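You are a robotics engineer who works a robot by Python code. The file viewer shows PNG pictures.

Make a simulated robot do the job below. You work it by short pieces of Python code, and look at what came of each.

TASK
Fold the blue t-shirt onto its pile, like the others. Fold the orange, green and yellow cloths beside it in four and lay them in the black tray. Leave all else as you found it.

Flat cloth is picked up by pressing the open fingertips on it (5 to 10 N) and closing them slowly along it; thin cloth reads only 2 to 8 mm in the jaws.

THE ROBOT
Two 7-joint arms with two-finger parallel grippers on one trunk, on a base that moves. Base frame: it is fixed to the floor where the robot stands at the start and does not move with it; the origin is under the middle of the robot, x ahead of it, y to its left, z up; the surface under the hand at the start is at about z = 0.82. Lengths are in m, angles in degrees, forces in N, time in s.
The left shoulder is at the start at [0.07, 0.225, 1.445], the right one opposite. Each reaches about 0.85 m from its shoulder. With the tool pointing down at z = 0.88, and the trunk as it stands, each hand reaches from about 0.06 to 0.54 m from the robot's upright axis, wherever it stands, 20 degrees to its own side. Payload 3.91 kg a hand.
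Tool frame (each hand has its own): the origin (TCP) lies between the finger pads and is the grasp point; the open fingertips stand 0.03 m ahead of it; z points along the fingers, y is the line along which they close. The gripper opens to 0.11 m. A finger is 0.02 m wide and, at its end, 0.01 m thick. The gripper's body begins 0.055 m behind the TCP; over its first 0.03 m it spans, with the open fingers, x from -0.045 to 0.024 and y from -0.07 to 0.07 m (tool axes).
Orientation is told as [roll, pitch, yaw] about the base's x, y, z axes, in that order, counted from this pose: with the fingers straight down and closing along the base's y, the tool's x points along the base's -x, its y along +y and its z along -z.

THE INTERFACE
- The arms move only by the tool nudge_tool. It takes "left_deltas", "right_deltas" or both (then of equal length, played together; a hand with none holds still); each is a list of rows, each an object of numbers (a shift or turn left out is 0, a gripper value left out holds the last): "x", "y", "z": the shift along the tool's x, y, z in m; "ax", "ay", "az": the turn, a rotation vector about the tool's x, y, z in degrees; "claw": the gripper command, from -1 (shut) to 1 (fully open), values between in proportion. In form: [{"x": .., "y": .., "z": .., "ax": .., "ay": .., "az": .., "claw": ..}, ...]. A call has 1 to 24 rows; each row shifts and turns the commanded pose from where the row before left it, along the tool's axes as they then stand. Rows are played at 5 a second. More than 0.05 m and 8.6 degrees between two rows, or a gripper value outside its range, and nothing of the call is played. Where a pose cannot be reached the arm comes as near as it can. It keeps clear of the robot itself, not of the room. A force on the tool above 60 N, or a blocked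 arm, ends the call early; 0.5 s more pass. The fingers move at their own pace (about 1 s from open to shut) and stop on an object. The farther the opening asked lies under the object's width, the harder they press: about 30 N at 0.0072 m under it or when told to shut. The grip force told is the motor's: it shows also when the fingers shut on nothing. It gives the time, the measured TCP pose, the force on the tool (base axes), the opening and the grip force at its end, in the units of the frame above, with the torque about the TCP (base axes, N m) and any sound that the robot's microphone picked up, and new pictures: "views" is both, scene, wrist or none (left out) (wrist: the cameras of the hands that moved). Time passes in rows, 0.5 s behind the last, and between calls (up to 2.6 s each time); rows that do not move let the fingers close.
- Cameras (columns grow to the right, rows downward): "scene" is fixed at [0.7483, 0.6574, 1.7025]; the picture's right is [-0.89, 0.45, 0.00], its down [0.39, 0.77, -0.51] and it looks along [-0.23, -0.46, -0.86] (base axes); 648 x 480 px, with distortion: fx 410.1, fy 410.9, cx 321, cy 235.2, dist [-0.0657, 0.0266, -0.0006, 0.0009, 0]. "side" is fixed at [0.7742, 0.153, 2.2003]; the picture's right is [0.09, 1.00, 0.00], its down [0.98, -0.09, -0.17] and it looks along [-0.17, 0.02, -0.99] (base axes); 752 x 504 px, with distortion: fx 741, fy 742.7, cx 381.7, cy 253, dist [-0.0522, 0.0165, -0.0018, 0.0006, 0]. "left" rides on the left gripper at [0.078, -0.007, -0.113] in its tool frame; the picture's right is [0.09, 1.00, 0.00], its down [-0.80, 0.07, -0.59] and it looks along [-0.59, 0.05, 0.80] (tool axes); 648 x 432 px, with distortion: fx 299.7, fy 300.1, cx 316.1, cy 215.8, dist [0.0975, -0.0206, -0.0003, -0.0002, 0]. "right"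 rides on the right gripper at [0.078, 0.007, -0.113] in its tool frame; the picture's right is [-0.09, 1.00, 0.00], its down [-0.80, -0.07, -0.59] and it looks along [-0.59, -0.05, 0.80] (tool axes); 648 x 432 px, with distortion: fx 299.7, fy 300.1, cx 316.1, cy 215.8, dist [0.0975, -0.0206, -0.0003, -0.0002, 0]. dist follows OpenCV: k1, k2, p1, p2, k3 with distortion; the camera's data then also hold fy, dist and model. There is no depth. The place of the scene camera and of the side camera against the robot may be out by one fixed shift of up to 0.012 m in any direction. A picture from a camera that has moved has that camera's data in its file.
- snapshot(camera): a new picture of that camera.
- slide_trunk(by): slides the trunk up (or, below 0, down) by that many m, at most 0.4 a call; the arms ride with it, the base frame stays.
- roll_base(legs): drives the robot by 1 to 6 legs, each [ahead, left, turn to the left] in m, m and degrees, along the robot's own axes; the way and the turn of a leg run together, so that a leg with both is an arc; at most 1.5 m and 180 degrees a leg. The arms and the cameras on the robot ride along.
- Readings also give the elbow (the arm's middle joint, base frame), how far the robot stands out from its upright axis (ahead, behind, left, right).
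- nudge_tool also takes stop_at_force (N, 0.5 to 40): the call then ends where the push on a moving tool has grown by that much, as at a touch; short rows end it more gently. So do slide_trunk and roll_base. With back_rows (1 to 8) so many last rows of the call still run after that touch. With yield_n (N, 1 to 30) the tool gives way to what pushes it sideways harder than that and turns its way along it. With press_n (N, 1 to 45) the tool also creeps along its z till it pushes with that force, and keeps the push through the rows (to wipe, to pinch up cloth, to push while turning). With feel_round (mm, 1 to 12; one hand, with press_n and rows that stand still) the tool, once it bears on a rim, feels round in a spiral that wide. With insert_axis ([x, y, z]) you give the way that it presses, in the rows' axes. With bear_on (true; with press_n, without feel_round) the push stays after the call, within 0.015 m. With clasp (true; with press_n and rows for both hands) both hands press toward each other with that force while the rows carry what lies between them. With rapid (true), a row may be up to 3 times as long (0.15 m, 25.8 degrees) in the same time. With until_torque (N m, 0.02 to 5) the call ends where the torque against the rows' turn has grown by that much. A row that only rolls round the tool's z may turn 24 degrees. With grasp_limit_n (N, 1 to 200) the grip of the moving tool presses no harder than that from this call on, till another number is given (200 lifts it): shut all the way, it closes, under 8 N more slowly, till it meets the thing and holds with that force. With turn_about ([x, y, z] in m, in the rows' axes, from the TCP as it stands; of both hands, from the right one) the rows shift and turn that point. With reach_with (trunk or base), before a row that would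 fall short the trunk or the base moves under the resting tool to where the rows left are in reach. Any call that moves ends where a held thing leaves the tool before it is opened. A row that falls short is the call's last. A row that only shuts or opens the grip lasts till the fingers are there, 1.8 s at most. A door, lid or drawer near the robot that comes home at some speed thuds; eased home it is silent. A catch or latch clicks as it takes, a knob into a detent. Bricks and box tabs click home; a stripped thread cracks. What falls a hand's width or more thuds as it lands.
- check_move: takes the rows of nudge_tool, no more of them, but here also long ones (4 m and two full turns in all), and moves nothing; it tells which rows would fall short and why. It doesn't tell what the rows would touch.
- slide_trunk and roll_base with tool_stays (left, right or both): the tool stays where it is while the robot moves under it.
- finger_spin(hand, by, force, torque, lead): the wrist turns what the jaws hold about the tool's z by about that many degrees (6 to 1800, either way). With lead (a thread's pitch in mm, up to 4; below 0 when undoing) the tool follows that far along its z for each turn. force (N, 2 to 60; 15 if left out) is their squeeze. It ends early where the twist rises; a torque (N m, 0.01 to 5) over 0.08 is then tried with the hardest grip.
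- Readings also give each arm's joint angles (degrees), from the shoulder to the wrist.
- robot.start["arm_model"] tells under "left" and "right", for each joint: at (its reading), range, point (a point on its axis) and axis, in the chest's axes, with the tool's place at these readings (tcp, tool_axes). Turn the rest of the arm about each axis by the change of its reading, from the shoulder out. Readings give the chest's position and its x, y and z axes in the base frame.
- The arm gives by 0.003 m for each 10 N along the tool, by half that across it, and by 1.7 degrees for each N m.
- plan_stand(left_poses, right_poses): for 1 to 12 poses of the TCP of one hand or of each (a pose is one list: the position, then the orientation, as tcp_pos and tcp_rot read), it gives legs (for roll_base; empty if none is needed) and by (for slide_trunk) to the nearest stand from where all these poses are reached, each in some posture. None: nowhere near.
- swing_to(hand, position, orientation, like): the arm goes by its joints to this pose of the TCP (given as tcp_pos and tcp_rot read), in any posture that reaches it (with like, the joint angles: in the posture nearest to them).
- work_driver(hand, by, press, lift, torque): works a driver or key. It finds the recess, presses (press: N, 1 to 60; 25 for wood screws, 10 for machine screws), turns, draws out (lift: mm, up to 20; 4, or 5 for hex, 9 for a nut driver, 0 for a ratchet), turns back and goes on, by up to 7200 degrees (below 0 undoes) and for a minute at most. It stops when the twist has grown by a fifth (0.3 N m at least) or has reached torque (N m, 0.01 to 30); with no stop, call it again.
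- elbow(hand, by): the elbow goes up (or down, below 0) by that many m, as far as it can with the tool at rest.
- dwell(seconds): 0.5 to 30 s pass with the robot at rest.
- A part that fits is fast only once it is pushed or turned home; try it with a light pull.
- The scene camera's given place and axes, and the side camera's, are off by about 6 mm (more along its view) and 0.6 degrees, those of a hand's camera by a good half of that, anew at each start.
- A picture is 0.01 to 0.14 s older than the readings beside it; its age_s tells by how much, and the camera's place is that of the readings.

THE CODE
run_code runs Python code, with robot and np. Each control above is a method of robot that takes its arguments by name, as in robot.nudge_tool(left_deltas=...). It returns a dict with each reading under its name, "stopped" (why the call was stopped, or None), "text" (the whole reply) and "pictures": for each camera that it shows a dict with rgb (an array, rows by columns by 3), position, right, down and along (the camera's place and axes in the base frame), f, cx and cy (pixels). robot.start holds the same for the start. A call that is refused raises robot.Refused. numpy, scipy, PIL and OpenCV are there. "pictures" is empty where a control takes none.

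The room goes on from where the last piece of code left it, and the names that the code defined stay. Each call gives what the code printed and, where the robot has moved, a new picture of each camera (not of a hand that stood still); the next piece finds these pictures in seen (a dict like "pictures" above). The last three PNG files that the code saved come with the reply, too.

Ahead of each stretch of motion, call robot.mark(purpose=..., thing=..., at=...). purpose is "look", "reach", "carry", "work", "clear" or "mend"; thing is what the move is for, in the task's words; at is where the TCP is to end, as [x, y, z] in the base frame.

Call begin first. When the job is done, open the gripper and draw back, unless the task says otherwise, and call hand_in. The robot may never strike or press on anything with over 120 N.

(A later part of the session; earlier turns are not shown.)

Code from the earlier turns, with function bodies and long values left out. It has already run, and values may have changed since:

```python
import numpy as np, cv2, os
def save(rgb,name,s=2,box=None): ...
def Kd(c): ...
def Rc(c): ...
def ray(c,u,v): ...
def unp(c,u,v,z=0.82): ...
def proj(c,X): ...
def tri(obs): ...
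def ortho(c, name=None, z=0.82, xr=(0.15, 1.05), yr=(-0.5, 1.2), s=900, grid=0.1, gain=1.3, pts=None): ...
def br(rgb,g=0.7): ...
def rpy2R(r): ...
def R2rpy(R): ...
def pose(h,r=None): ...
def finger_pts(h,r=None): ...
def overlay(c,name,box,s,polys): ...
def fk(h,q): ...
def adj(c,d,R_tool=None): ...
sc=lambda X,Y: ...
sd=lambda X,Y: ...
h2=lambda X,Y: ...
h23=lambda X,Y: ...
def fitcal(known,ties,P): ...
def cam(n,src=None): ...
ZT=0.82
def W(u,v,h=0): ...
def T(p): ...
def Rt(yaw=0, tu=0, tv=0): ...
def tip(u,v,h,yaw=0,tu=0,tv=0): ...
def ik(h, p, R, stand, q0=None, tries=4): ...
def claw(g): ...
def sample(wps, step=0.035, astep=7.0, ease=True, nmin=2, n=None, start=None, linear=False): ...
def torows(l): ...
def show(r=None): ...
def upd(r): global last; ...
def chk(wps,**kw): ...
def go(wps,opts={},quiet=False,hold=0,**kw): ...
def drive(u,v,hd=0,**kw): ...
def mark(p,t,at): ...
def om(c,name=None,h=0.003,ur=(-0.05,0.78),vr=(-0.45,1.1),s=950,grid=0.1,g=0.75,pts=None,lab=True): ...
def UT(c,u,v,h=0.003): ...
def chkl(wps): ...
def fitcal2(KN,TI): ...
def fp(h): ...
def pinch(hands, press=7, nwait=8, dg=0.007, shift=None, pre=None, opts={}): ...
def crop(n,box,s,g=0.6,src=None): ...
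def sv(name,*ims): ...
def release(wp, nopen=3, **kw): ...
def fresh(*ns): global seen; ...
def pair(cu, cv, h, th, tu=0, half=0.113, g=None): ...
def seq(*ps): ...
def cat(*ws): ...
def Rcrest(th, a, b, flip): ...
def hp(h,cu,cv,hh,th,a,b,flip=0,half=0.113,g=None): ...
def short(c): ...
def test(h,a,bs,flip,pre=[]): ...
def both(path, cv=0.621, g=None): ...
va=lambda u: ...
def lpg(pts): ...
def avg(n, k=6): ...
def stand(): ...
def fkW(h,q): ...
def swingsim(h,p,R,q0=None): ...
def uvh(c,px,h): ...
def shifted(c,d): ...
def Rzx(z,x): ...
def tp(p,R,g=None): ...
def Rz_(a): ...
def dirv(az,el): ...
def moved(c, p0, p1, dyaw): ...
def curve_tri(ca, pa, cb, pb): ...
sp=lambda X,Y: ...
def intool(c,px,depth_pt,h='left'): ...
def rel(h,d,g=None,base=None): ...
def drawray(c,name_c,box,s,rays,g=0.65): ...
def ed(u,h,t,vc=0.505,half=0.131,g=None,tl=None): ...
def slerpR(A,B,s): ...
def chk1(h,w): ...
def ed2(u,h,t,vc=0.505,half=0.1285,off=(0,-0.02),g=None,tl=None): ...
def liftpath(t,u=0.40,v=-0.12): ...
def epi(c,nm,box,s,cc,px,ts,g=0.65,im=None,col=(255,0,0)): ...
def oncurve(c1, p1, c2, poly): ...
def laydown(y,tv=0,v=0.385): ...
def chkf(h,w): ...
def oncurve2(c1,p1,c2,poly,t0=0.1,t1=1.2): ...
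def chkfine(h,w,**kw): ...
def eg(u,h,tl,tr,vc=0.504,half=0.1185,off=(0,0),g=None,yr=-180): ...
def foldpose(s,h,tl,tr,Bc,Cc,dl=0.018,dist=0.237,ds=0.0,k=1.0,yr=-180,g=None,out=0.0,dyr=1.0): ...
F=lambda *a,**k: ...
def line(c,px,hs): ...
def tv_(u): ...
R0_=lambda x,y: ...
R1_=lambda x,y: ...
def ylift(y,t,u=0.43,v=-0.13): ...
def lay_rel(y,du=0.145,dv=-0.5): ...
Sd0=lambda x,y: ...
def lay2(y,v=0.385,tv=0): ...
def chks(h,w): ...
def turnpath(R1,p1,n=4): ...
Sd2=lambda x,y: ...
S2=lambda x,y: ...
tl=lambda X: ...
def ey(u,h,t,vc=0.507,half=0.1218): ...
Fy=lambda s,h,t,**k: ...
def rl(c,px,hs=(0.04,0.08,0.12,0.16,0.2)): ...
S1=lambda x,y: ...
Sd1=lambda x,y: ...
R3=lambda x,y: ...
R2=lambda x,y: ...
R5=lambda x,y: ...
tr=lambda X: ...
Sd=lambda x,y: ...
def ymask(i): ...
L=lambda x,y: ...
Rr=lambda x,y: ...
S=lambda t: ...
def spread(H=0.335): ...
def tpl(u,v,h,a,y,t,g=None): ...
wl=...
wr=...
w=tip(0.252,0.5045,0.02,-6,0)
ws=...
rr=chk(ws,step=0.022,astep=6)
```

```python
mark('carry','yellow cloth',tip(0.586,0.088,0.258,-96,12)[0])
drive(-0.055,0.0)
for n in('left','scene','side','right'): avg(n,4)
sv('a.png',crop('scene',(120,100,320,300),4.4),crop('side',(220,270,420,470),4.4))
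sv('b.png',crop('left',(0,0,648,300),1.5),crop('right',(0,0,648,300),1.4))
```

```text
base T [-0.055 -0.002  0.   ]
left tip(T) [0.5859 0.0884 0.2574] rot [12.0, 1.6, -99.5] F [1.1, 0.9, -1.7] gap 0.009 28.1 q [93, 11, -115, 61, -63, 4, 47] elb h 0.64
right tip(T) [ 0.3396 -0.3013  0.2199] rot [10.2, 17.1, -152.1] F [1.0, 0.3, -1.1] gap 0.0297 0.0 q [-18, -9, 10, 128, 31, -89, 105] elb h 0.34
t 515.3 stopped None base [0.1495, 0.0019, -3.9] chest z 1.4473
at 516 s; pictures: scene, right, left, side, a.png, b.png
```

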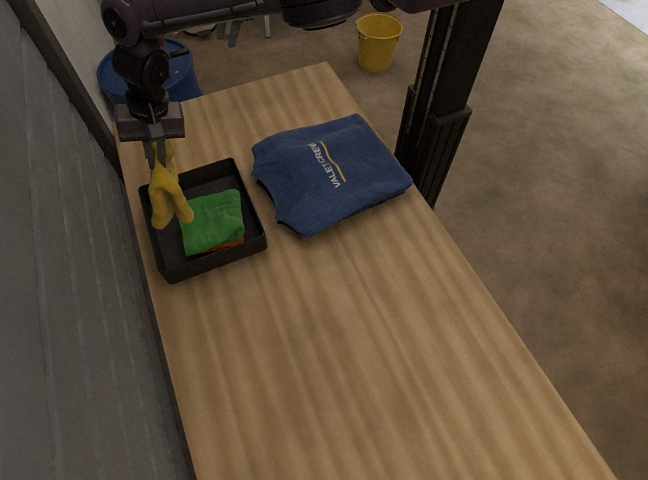

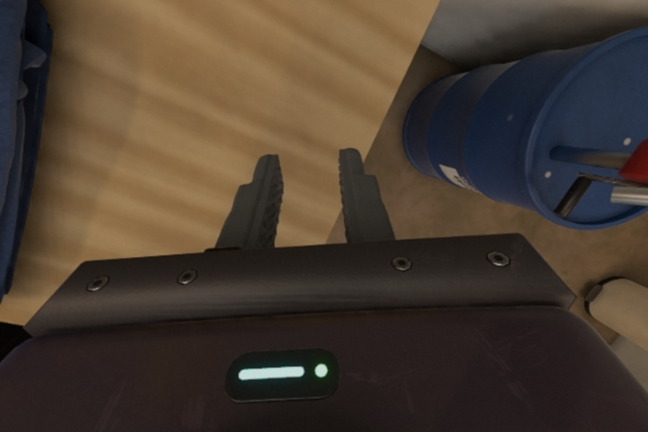

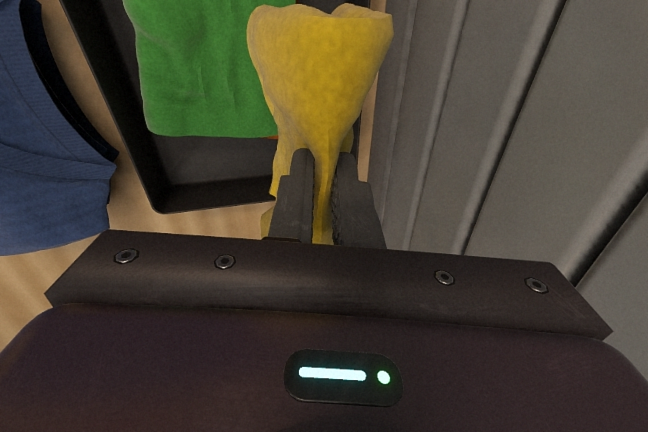

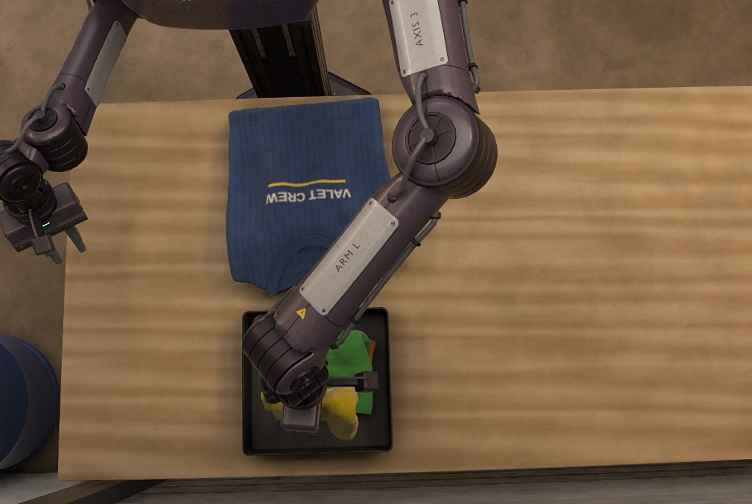

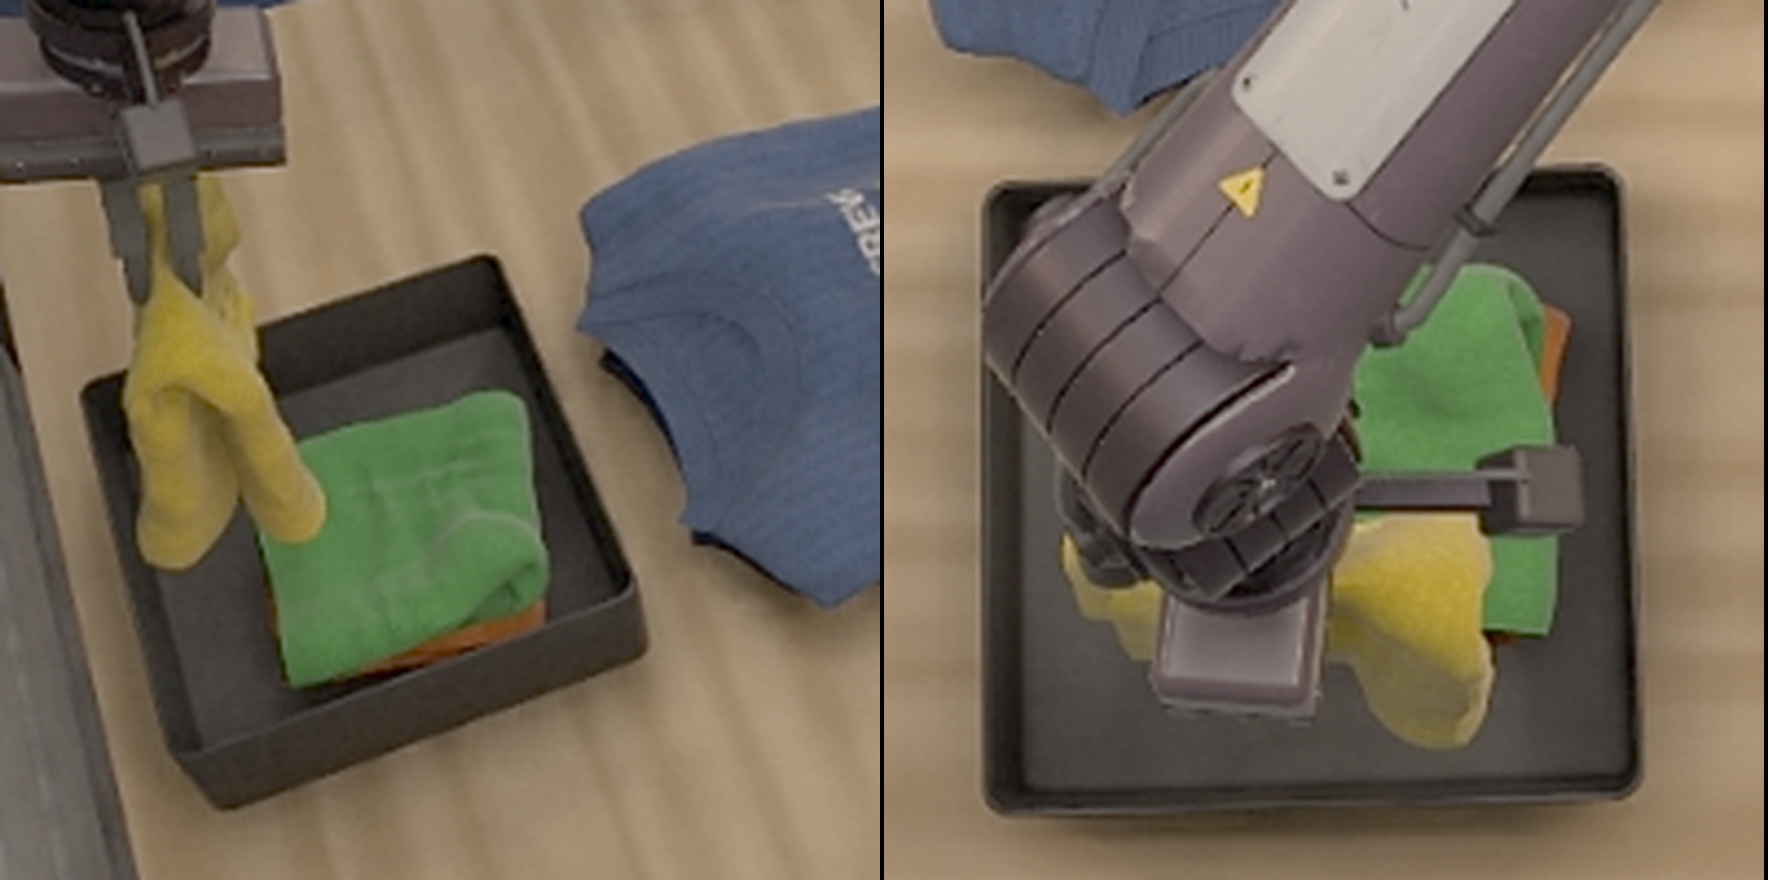

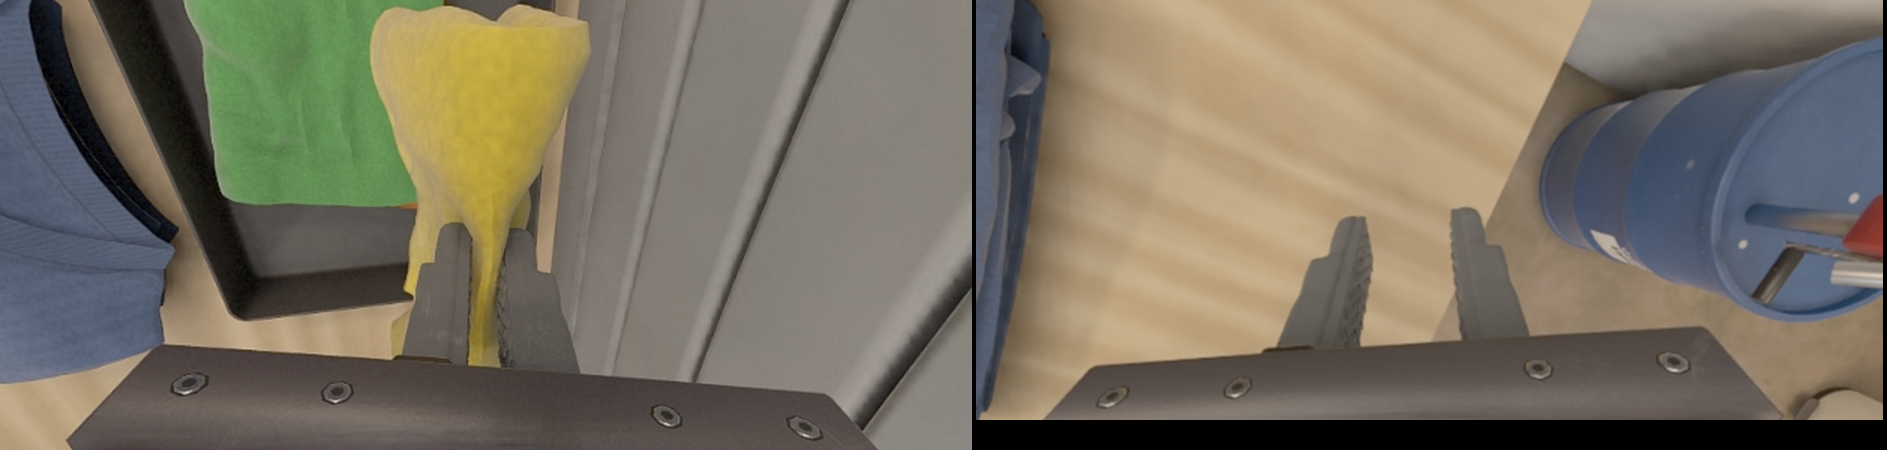

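```python
cs=cam('scene');cd=cam('side');cl=cam('left')
S_=lambda x,y:(120+x/4.4,100+y/4.4);D_=lambda x,y:(220+(x-884)/4.4,270+y/4.4)
for nm,a,b in[('near',(318,520),(1440,515)),('near2',(300,540),(1470,530)),('far',(160,566),(1460,735)),('far2',(142,545),(1440,742)),('ridge',(178,385),(1485,580))]:
    X,e=tri([(cs,*S_(*a)),(cd,*D_(*b))]);print(nm,T(X).round(3),np.round(e,4))
for nm,a,b in[('near',(318,520),(250,20)),('near2',(300,540),(262,6)),('far',(160,566),(350,4)),('ridge',(178,385),(335,17))]:
    X,e=tri([(cs,*S_(*a)),(cl,*b)]);print(nm,'L',T(X).round(3),np.round(e,4))
sv('a.png',crop('scene',(130,130,220,250),8,0.5),crop('side',(250,370,380,450),8,0.5))
```

```text
near [0.563 0.134 0.117] [0.001 0.001]
near2 [0.571 0.146 0.122] [0.0035 0.0035]
far [0.642 0.14  0.131] [0.001 0.001]
far2 [0.645 0.133 0.143] [0. 0.]
ridge [0.587 0.155 0.266] [0.003 0.003]
near L [0.564 0.143 0.128] [0.0006 0.0006]
near2 L [0.574 0.151 0.128] [0.0001 0.0001]
far L [0.636 0.151 0.144] [0.0023 0.0023]
ridge L [0.591 0.152 0.263] [0.0007 0.0007]
at 516 s; pictures: a.png
```

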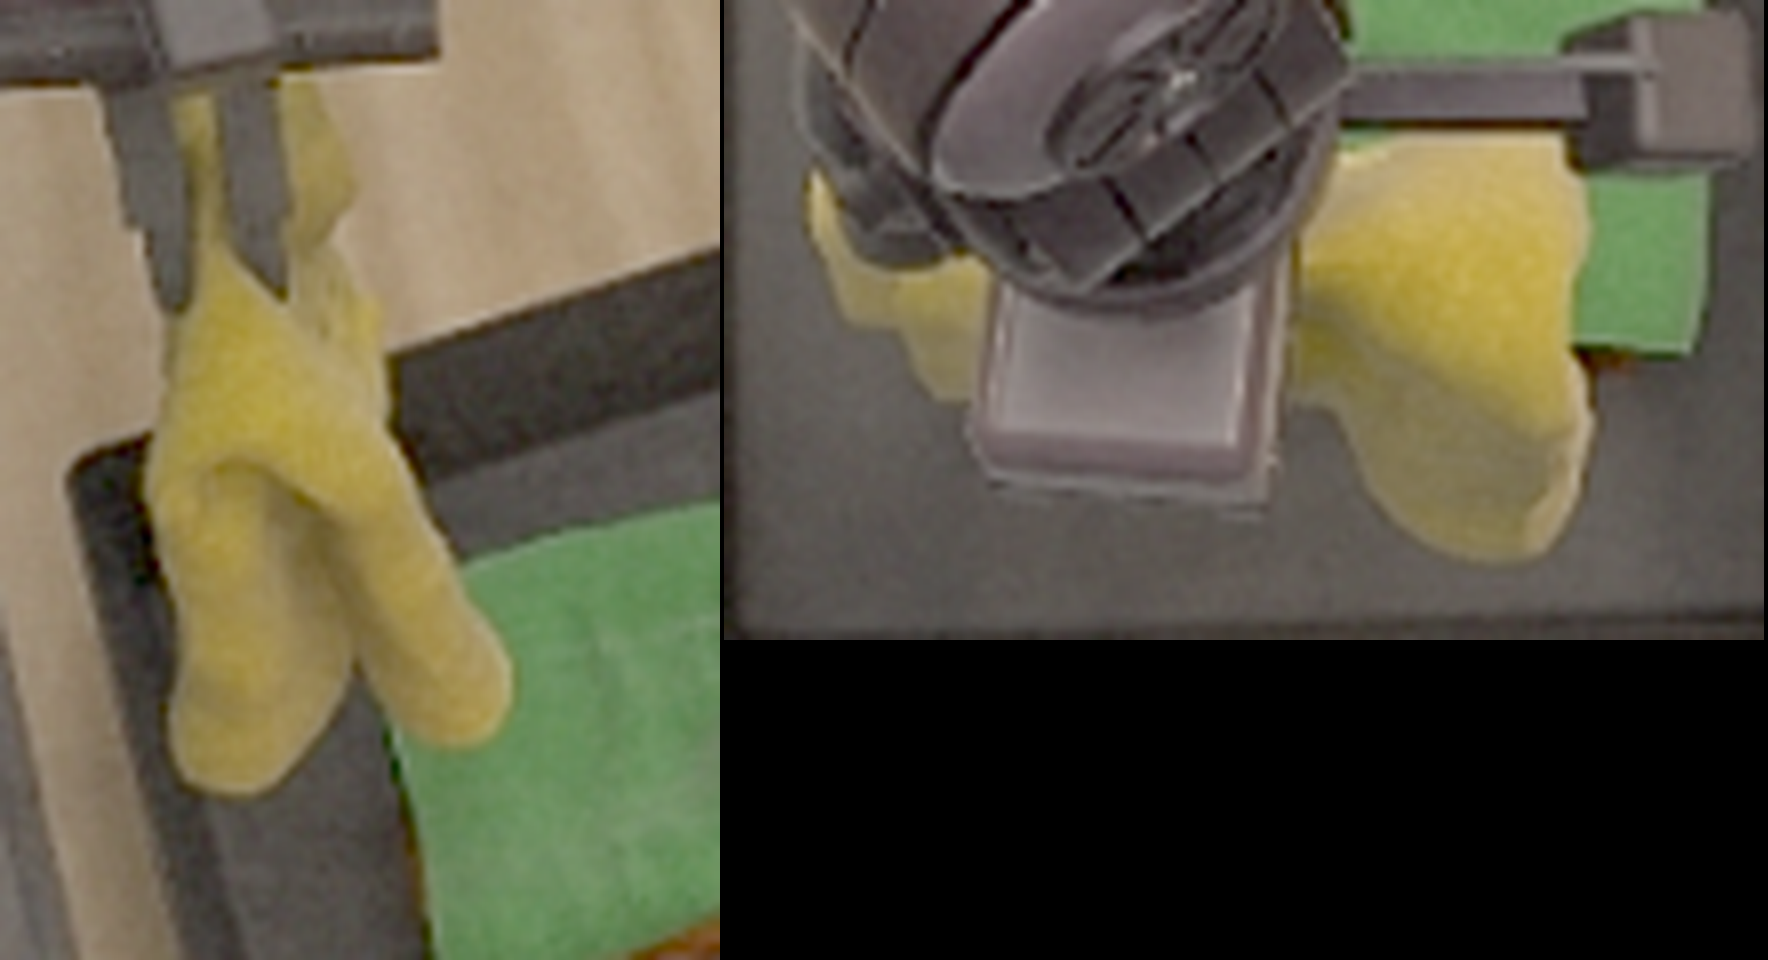

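```python
ty=lambda u:tv_(u)+0.008
P=[(0.599,0.215,12),(0.608,0.186,12),(0.618,0.175,12),(0.612,0.167,10),(0.585,0.163,7),(0.553,0.155,3)]
ws={'left':[tip(u,ty(u),h,-97,t) for u,h,t in P]}
rr=chk(ws,step=0.011)
if 'every row' in rr['text']:
    mark('carry','yellow cloth',ws['left'][-1][0])
    go(ws,step=0.011)
    for n in('left','scene','side'): avg(n,4)
    sv('a.png',crop('scene',(130,140,280,290),6,0.5),crop('side',(240,300,400,460),5.6,0.5))
    sv('b.png',crop('left',(100,0,560,280),2.6))
```

```text
rows 16 every row is in reach
rows 16
left tip(T) [0.5528 0.1048 0.1574] rot [3.0, 0.4, -100.6] F [1.9, 0.3, -0.7] gap 0.009 28.1 q [81, 7, -117, 47, -61, 10, 38] elb h 0.57
right tip(T) [ 0.339  -0.3007  0.2202] rot [10.2, 17.1, -152.1] F [1.5, 0.2, -0.8] gap 0.0297 0.1 q [-18, -9, 10, 128, 31, -89, 105] elb h 0.34
t 519.7 stopped None base [0.1495, 0.0019, -3.9] chest z 1.4473
["left joints allow a turn about the tool's z of: [230.0, -300.0]"]
at 520 s; pictures: scene, left, side, a.png, b.png
```

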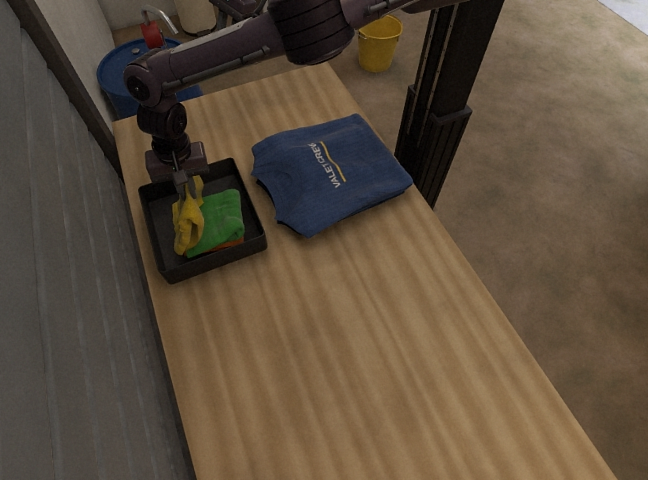

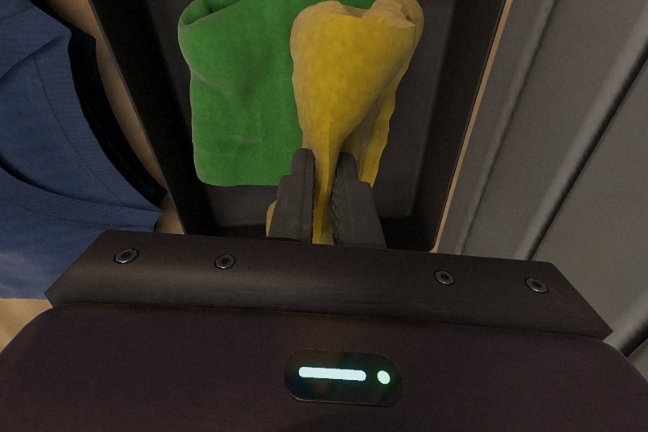

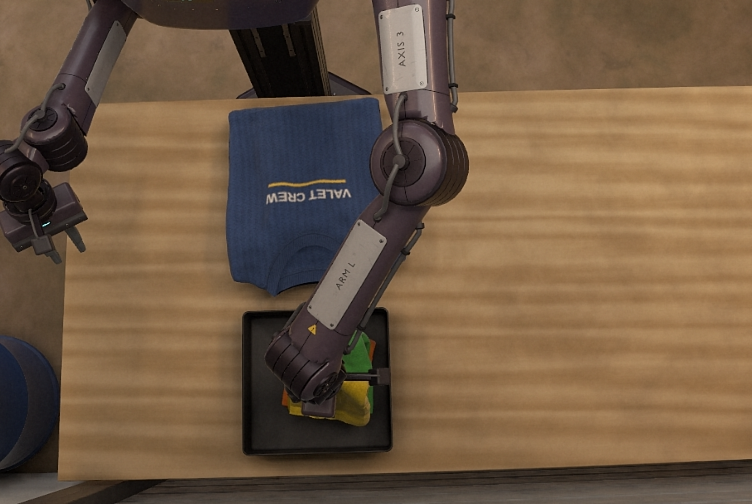

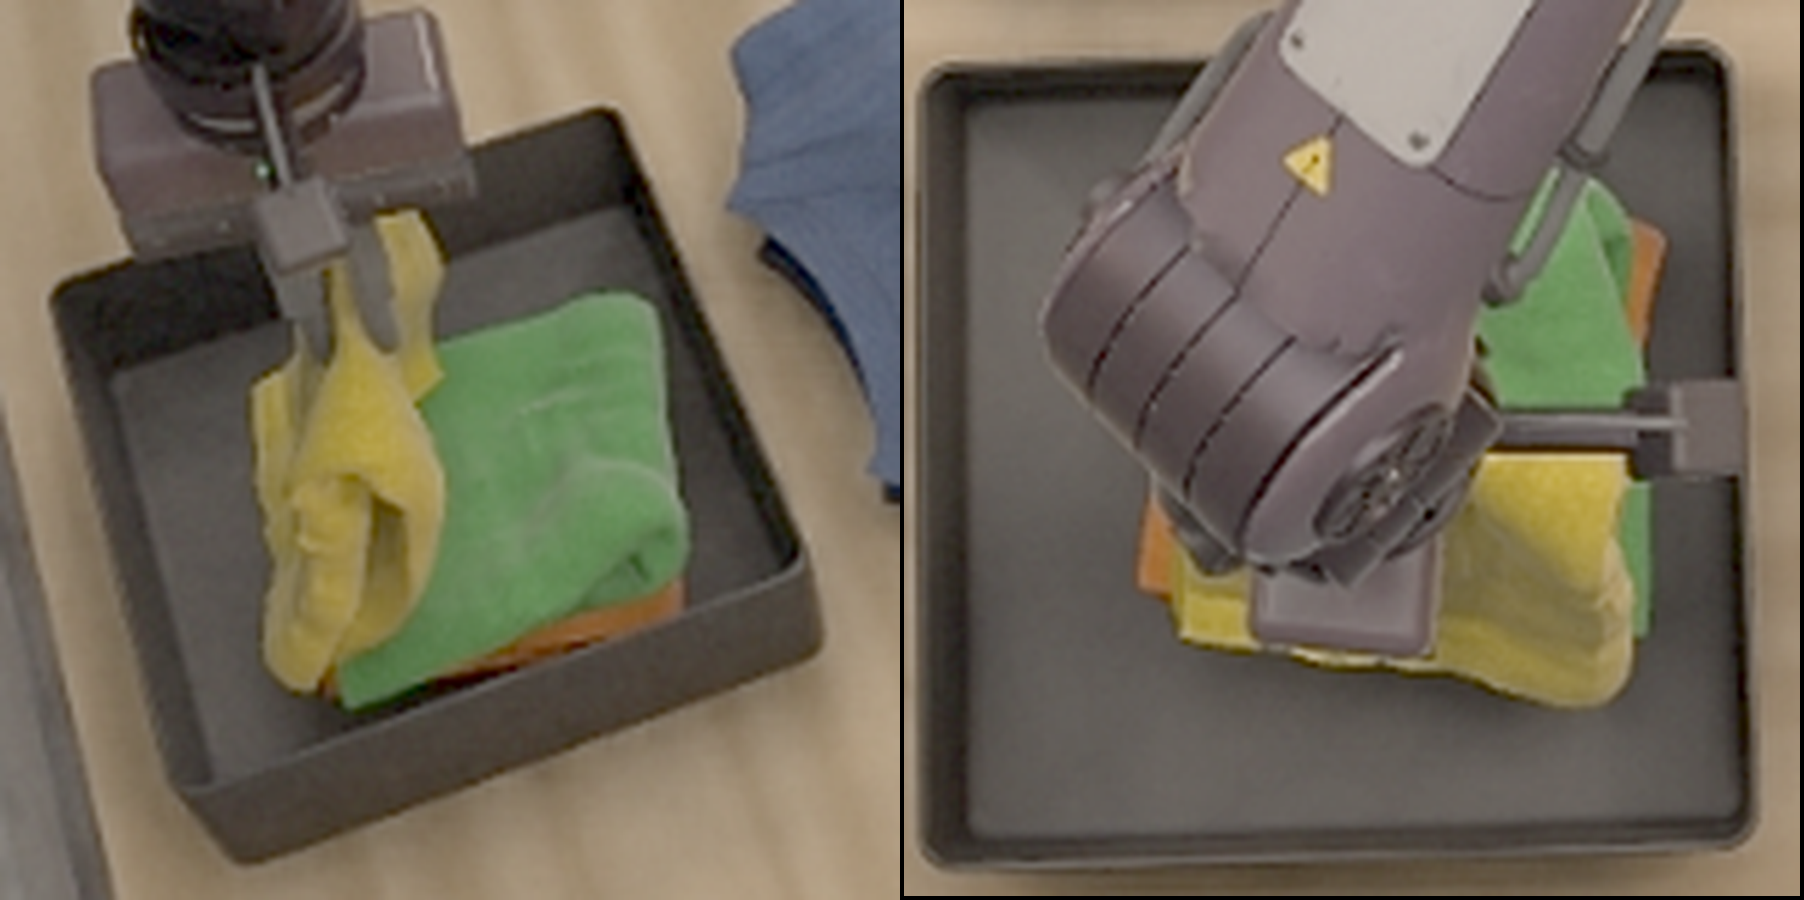

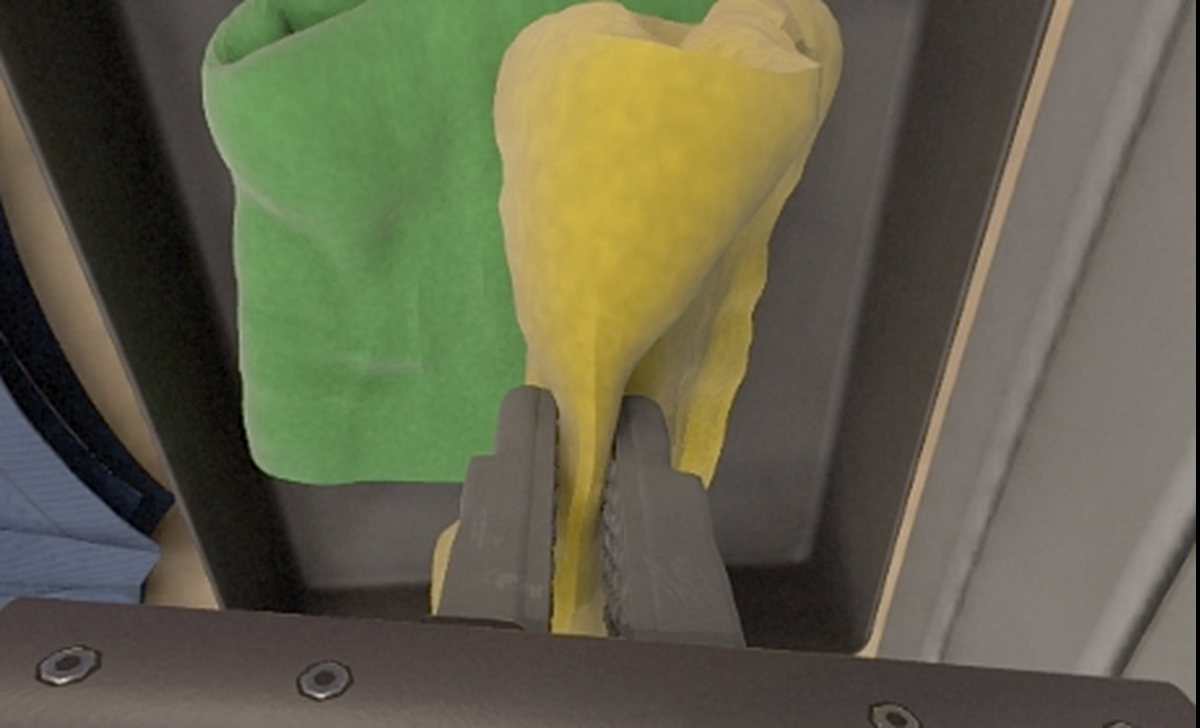

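```python
X,e=tri([(cs,130+380/8,130+300/8),(cl,271,195)]);print('prev',T(X).round(3),np.round(e,4))
c2=cam('scene')
for h in(0.045,0.055,0.065,0.08,0.1): print(h,UT(c2,130+441/6,140+376/6,h).round(3),UT(c2,130+252/6,140+382/6,h).round(3))
d2=cam('side')
for h in(0.05,0.06): print('side',UT(d2,240+(1182-904)/5.6,300+640/5.6,h).round(3),UT(d2,240+(1590-904)/5.6,300+708/5.6,h).round(3),UT(d2,240+(1175-904)/5.6,300+595/5.6,h).round(3))
avg('scene',10)
sv('a.png',crop('scene',(160,165,230,265),9,0.5),crop('scene',(140,125,210,225),9,0.5,src={'scene':cs}))
```

```text
prev [0.56  0.007 0.147] [0.0021 0.0021]
0.045 [0.533 0.047 0.045] [0.606 0.018 0.045]
0.055 [0.532 0.055 0.055] [0.605 0.026 0.055]
0.065 [0.532 0.063 0.065] [0.603 0.034 0.065]
0.08 [0.531 0.075 0.08 ] [0.602 0.047 0.08 ]
0.1 [0.531 0.091 0.1  ] [0.599 0.063 0.1  ]
side [0.606 0.031 0.05 ] [0.631 0.158 0.05 ] [0.593 0.029 0.05 ]
side [0.606 0.032 0.06 ] [0.631 0.158 0.06 ] [0.592 0.03  0.06 ]
at 520 s; pictures: a.png
```

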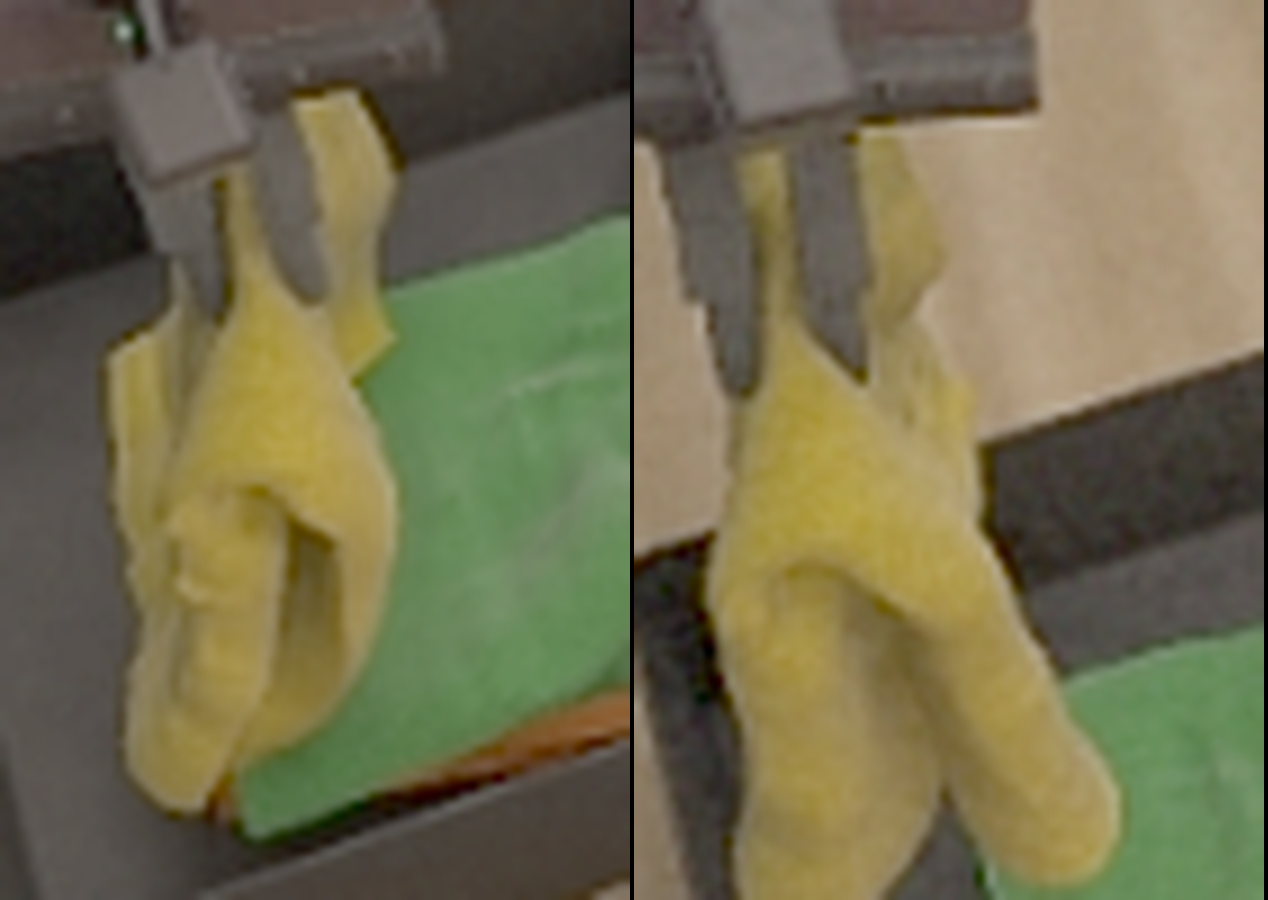

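```python
l2=cam('left');im=crop('left',(220,100,420,260),6,0.5).copy()
for h in(0.035,0.045,0.055,0.065,0.08,0.1):
    X=unp(c2,160+396/9,165+340/9,ZT+h);q=proj(l2,X[None])[0];print(h,T(X).round(3),q.round(1))
    cv2.circle(im,(int((q[0]-220)*6),int((q[1]-100)*6)),5,(255,0,0),-1)
sv('a.png',im)
# stack's right edge and top
for nm,a,b in[('green near right',(160+0,0),(0,0))]: pass
X,e=tri([(c2,130+640/6,140+296/6),(l2,100+262/2.6,470/2.6)]);print('green near right',T(X).round(3),np.round(e,4))
for h in(0.04,0.05,0.06):print('right edge',h,UT(c2,160+400/9,165+290/9,h).round(3),UT(l2,100+450/2.6,482/2.6,h).round(3))
```

```text
0.035 [0.532 0.04  0.035] [291.5 170.2]
0.045 [0.532 0.048 0.045] [290.3 167.6]
0.055 [0.531 0.056 0.055] [288.9 164.8]
0.065 [0.531 0.064 0.065] [287.4 161.8]
0.08 [0.53  0.076 0.08 ] [284.9 156.5]
0.1 [0.53  0.091 0.1  ] [280.8 148. ]
green near right [0.444 0.033 0.036] [0. 0.]
right edge 0.04 [0.526 0.028 0.04 ] [0.513 0.027 0.04 ]
right edge 0.05 [0.526 0.036 0.05 ] [0.514 0.033 0.05 ]
right edge 0.06 [0.526 0.044 0.06 ] [0.516 0.039 0.06 ]
at 520 s; pictures: a.png
```

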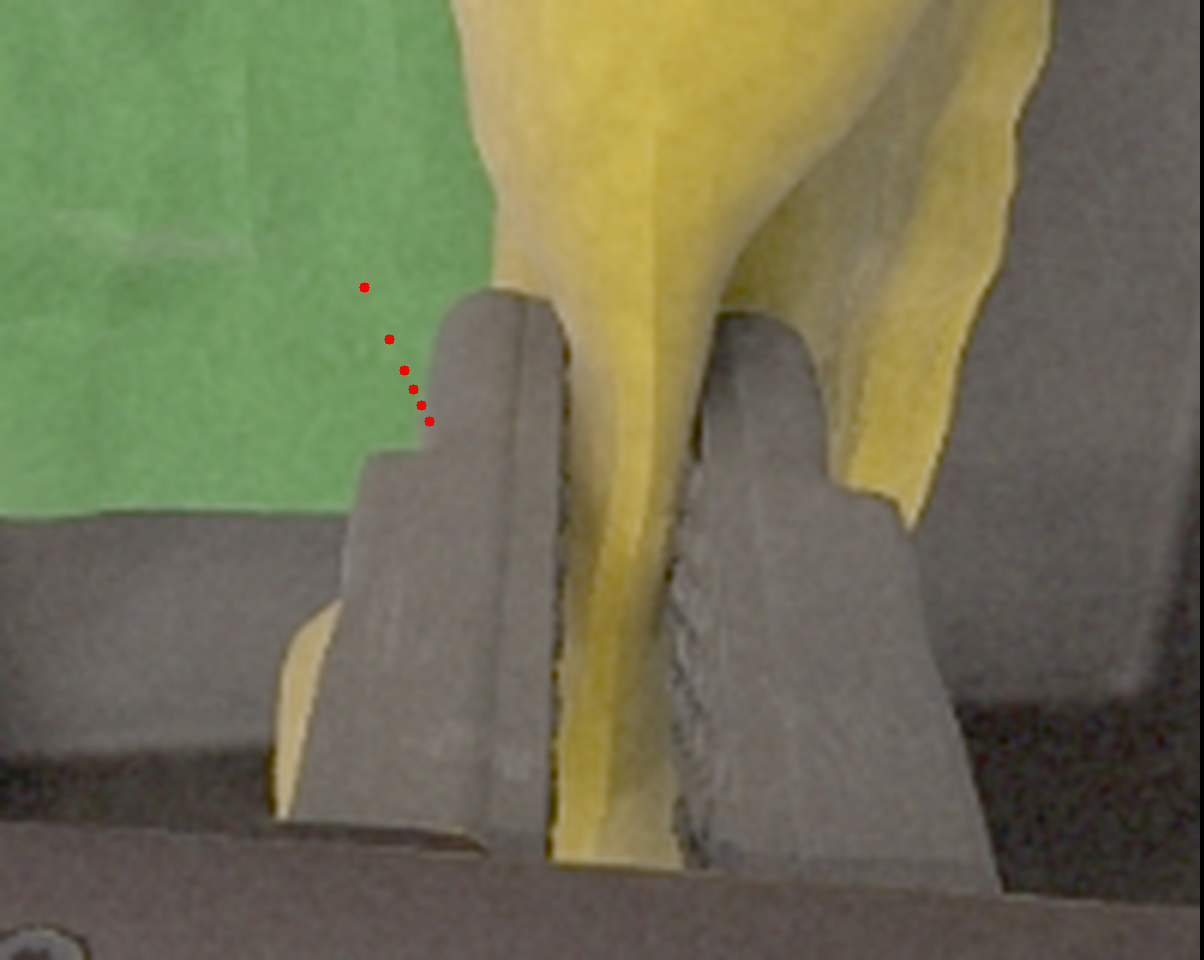

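```python
ws={'left':[tip(0.572,0.104,0.178,-97,6,2),tip(0.598,0.101,0.198,-97,11,6),tip(0.618,0.098,0.196,-97,15,9)]}
rr=chk(ws,step=0.014)
if 'every row' in rr['text']:
    mark('mend','yellow cloth',ws['left'][-1][0])
    go(ws,step=0.014)
    for n in('left','scene','side'): avg(n,6)
    sv('a.png',crop('scene',(130,150,230,270),8,0.5),crop('side',(250,350,400,470),7,0.5))
    sv('b.png',crop('left',(150,0,500,280),3,0.5))
```

```text
rows 7 every row is in reach
rows 7
left tip(T) [0.6182 0.0973 0.1969] rot [13.9, 10.4, -99.3] F [-0.2, 0.0, -1.3] gap 0.009 27.9 q [84, -3, -121, 37, -61, 3, 39] elb h 0.58
right tip(T) [ 0.339  -0.3011  0.2201] rot [10.2, 17.1, -152.1] F [1.8, 0.5, -0.8] gap 0.0297 0.0 q [-18, -9, 10, 128, 31, -89, 105] elb h 0.34
t 521.9 stopped None base [0.1495, 0.0019, -3.9] chest z 1.4473
["left joints allow a turn about the tool's z of: [230.0, -290.0]"]
at 523 s; pictures: scene, left, side, a.png, b.png
```

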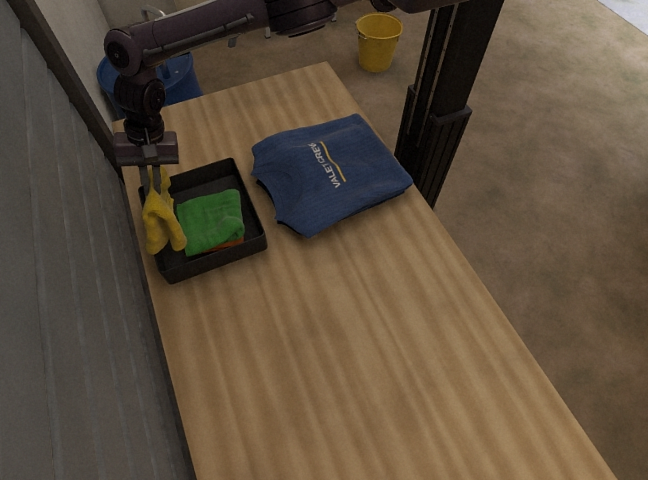

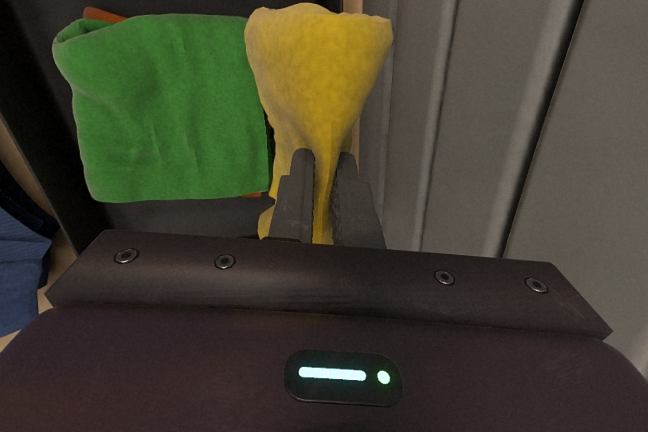

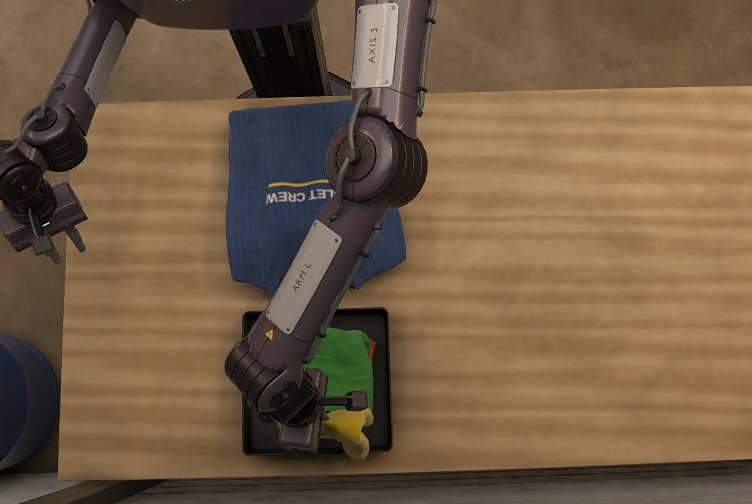

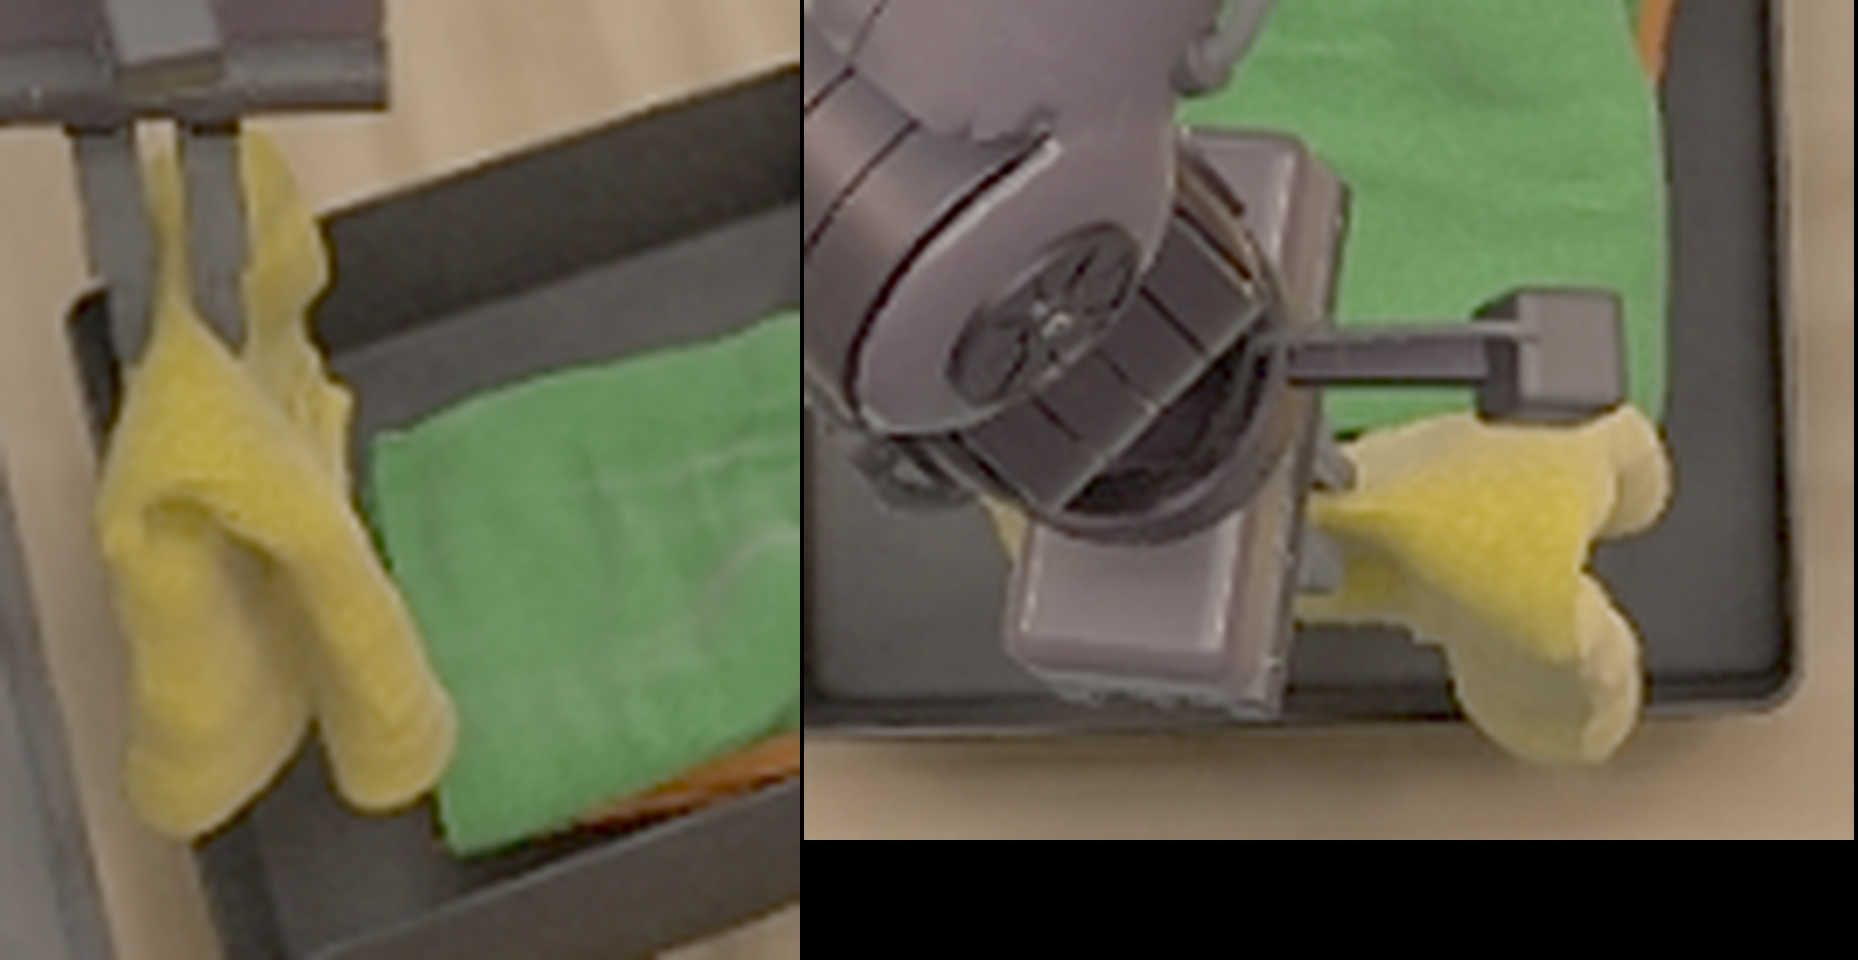

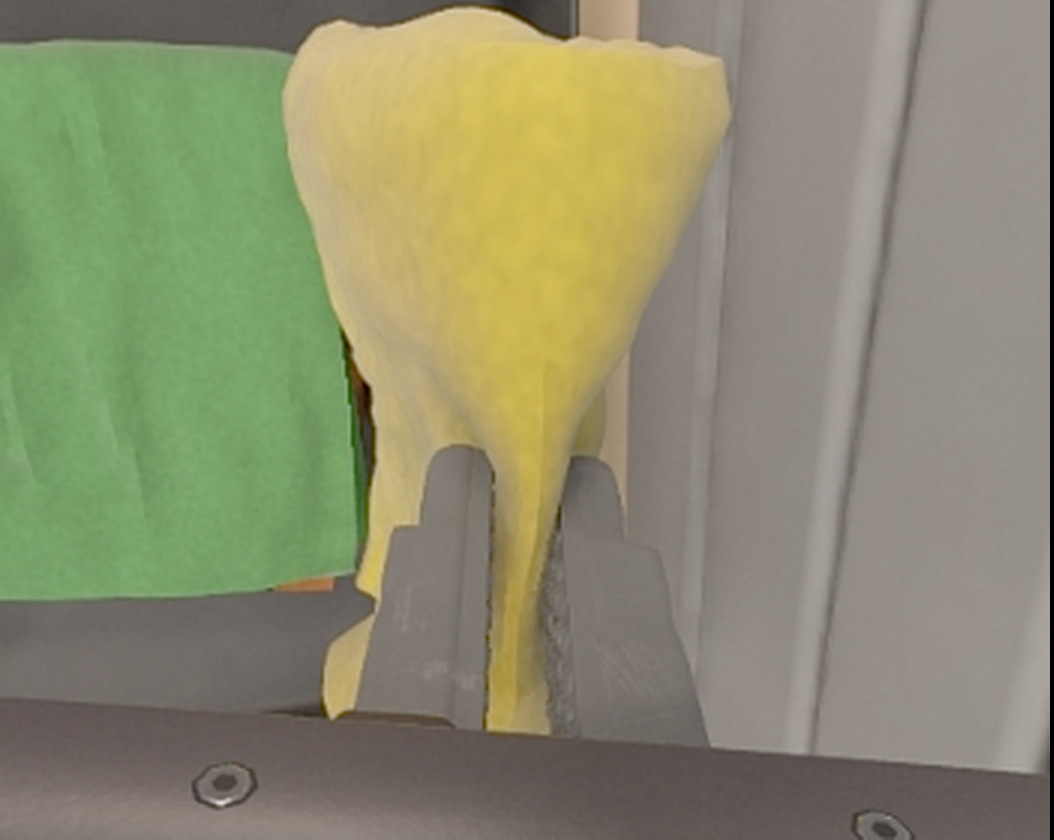

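```python
cs=cam('scene');cd=cam('side');cl=cam('left')
S_=lambda x,y:(130+x/8,150+y/8);D_=lambda x,y:(250+(x-804)/7,350+y/7);L_=lambda x,y:(150+x/3,y/3)
for nm,o in[('open near corner',[(cs,*S_(352,392)),(cl,*L_(358,585))]),('bulge',[(cs,*S_(330,265)),(cl,*L_(324,660))]),('near fold',[(cs,*S_(455,735)),(cd,*D_(1630,405))]),('near fold2',[(cs,*S_(380,808)),(cd,*D_(1655,515))]),('far fold',[(cs,*S_(165,835)),(cd,*D_(1610,755))]),('green far right',[(cs,*S_(376,436)),(cl,*L_(355,572))]),('green far left',[(cs,*S_(455,848)),(cd,*D_(1662,430))])]:
    X,e=tri(o);print(nm,T(X).round(3),np.round(e,4))
```

```text
open near corner [0.596 0.036 0.081] [0.0021 0.0021]
bulge [0.583 0.047 0.148] [0.001 0.001]
near fold [0.596 0.169 0.087] [0.0024 0.0024]
near fold2 [0.623 0.174 0.073] [0.0025 0.0025]
far fold [0.68  0.161 0.078] [0.0024 0.0024]
green far right [0.597 0.026 0.045] [0.0025 0.0025]
green far left [0.607 0.177 0.045] [0.0009 0.0009]
at 523 s; pictures: none, as the robot has not moved
```

```python
P=[(0.623,0.098,0.175,16,9),(0.623,0.098,0.153,16,9),(0.603,0.099,0.149,15,9),(0.577,0.101,0.145,12,8),(0.551,0.103,0.137,8,6)]
ws={'left':[tip(u,v,h,-97,t,tv) for u,v,h,t,tv in P]}
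rr=chk(ws,step=0.011)
if 'every row' in rr['text']:
    mark('carry','yellow cloth',ws['left'][-1][0])
    go(ws,step=0.011)
    for n in('left','scene','side'): avg(n,6)
    sv('a.png',crop('scene',(150,160,250,280),8,0.5),crop('side',(250,330,400,450),7,0.5))
    sv('b.png',crop('left',(150,0,500,280),3,0.5))
```

```text
rows 12 every row is in reach
rows 12
left tip(T) [0.5514 0.1037 0.1362] rot [7.1, 6.9, -100.2] F [0.5, 1.4, -1.8] gap 0.009 27.2 q [80, 4, -120, 48, -59, 2, 43] elb h 0.57
right tip(T) [ 0.3391 -0.3007  0.2202] rot [10.2, 17.1, -152.1] F [1.8, 0.6, -0.3] gap 0.0297 0.0 q [-18, -9, 10, 128, 31, -89, 105] elb h 0.34
t 525.8 stopped None base [0.1495, 0.0019, -3.9] chest z 1.4473
["left joints allow a turn about the tool's z of: [230.0, -290.0]"]
at 526 s; pictures: scene, left, side, a.png, b.png
```

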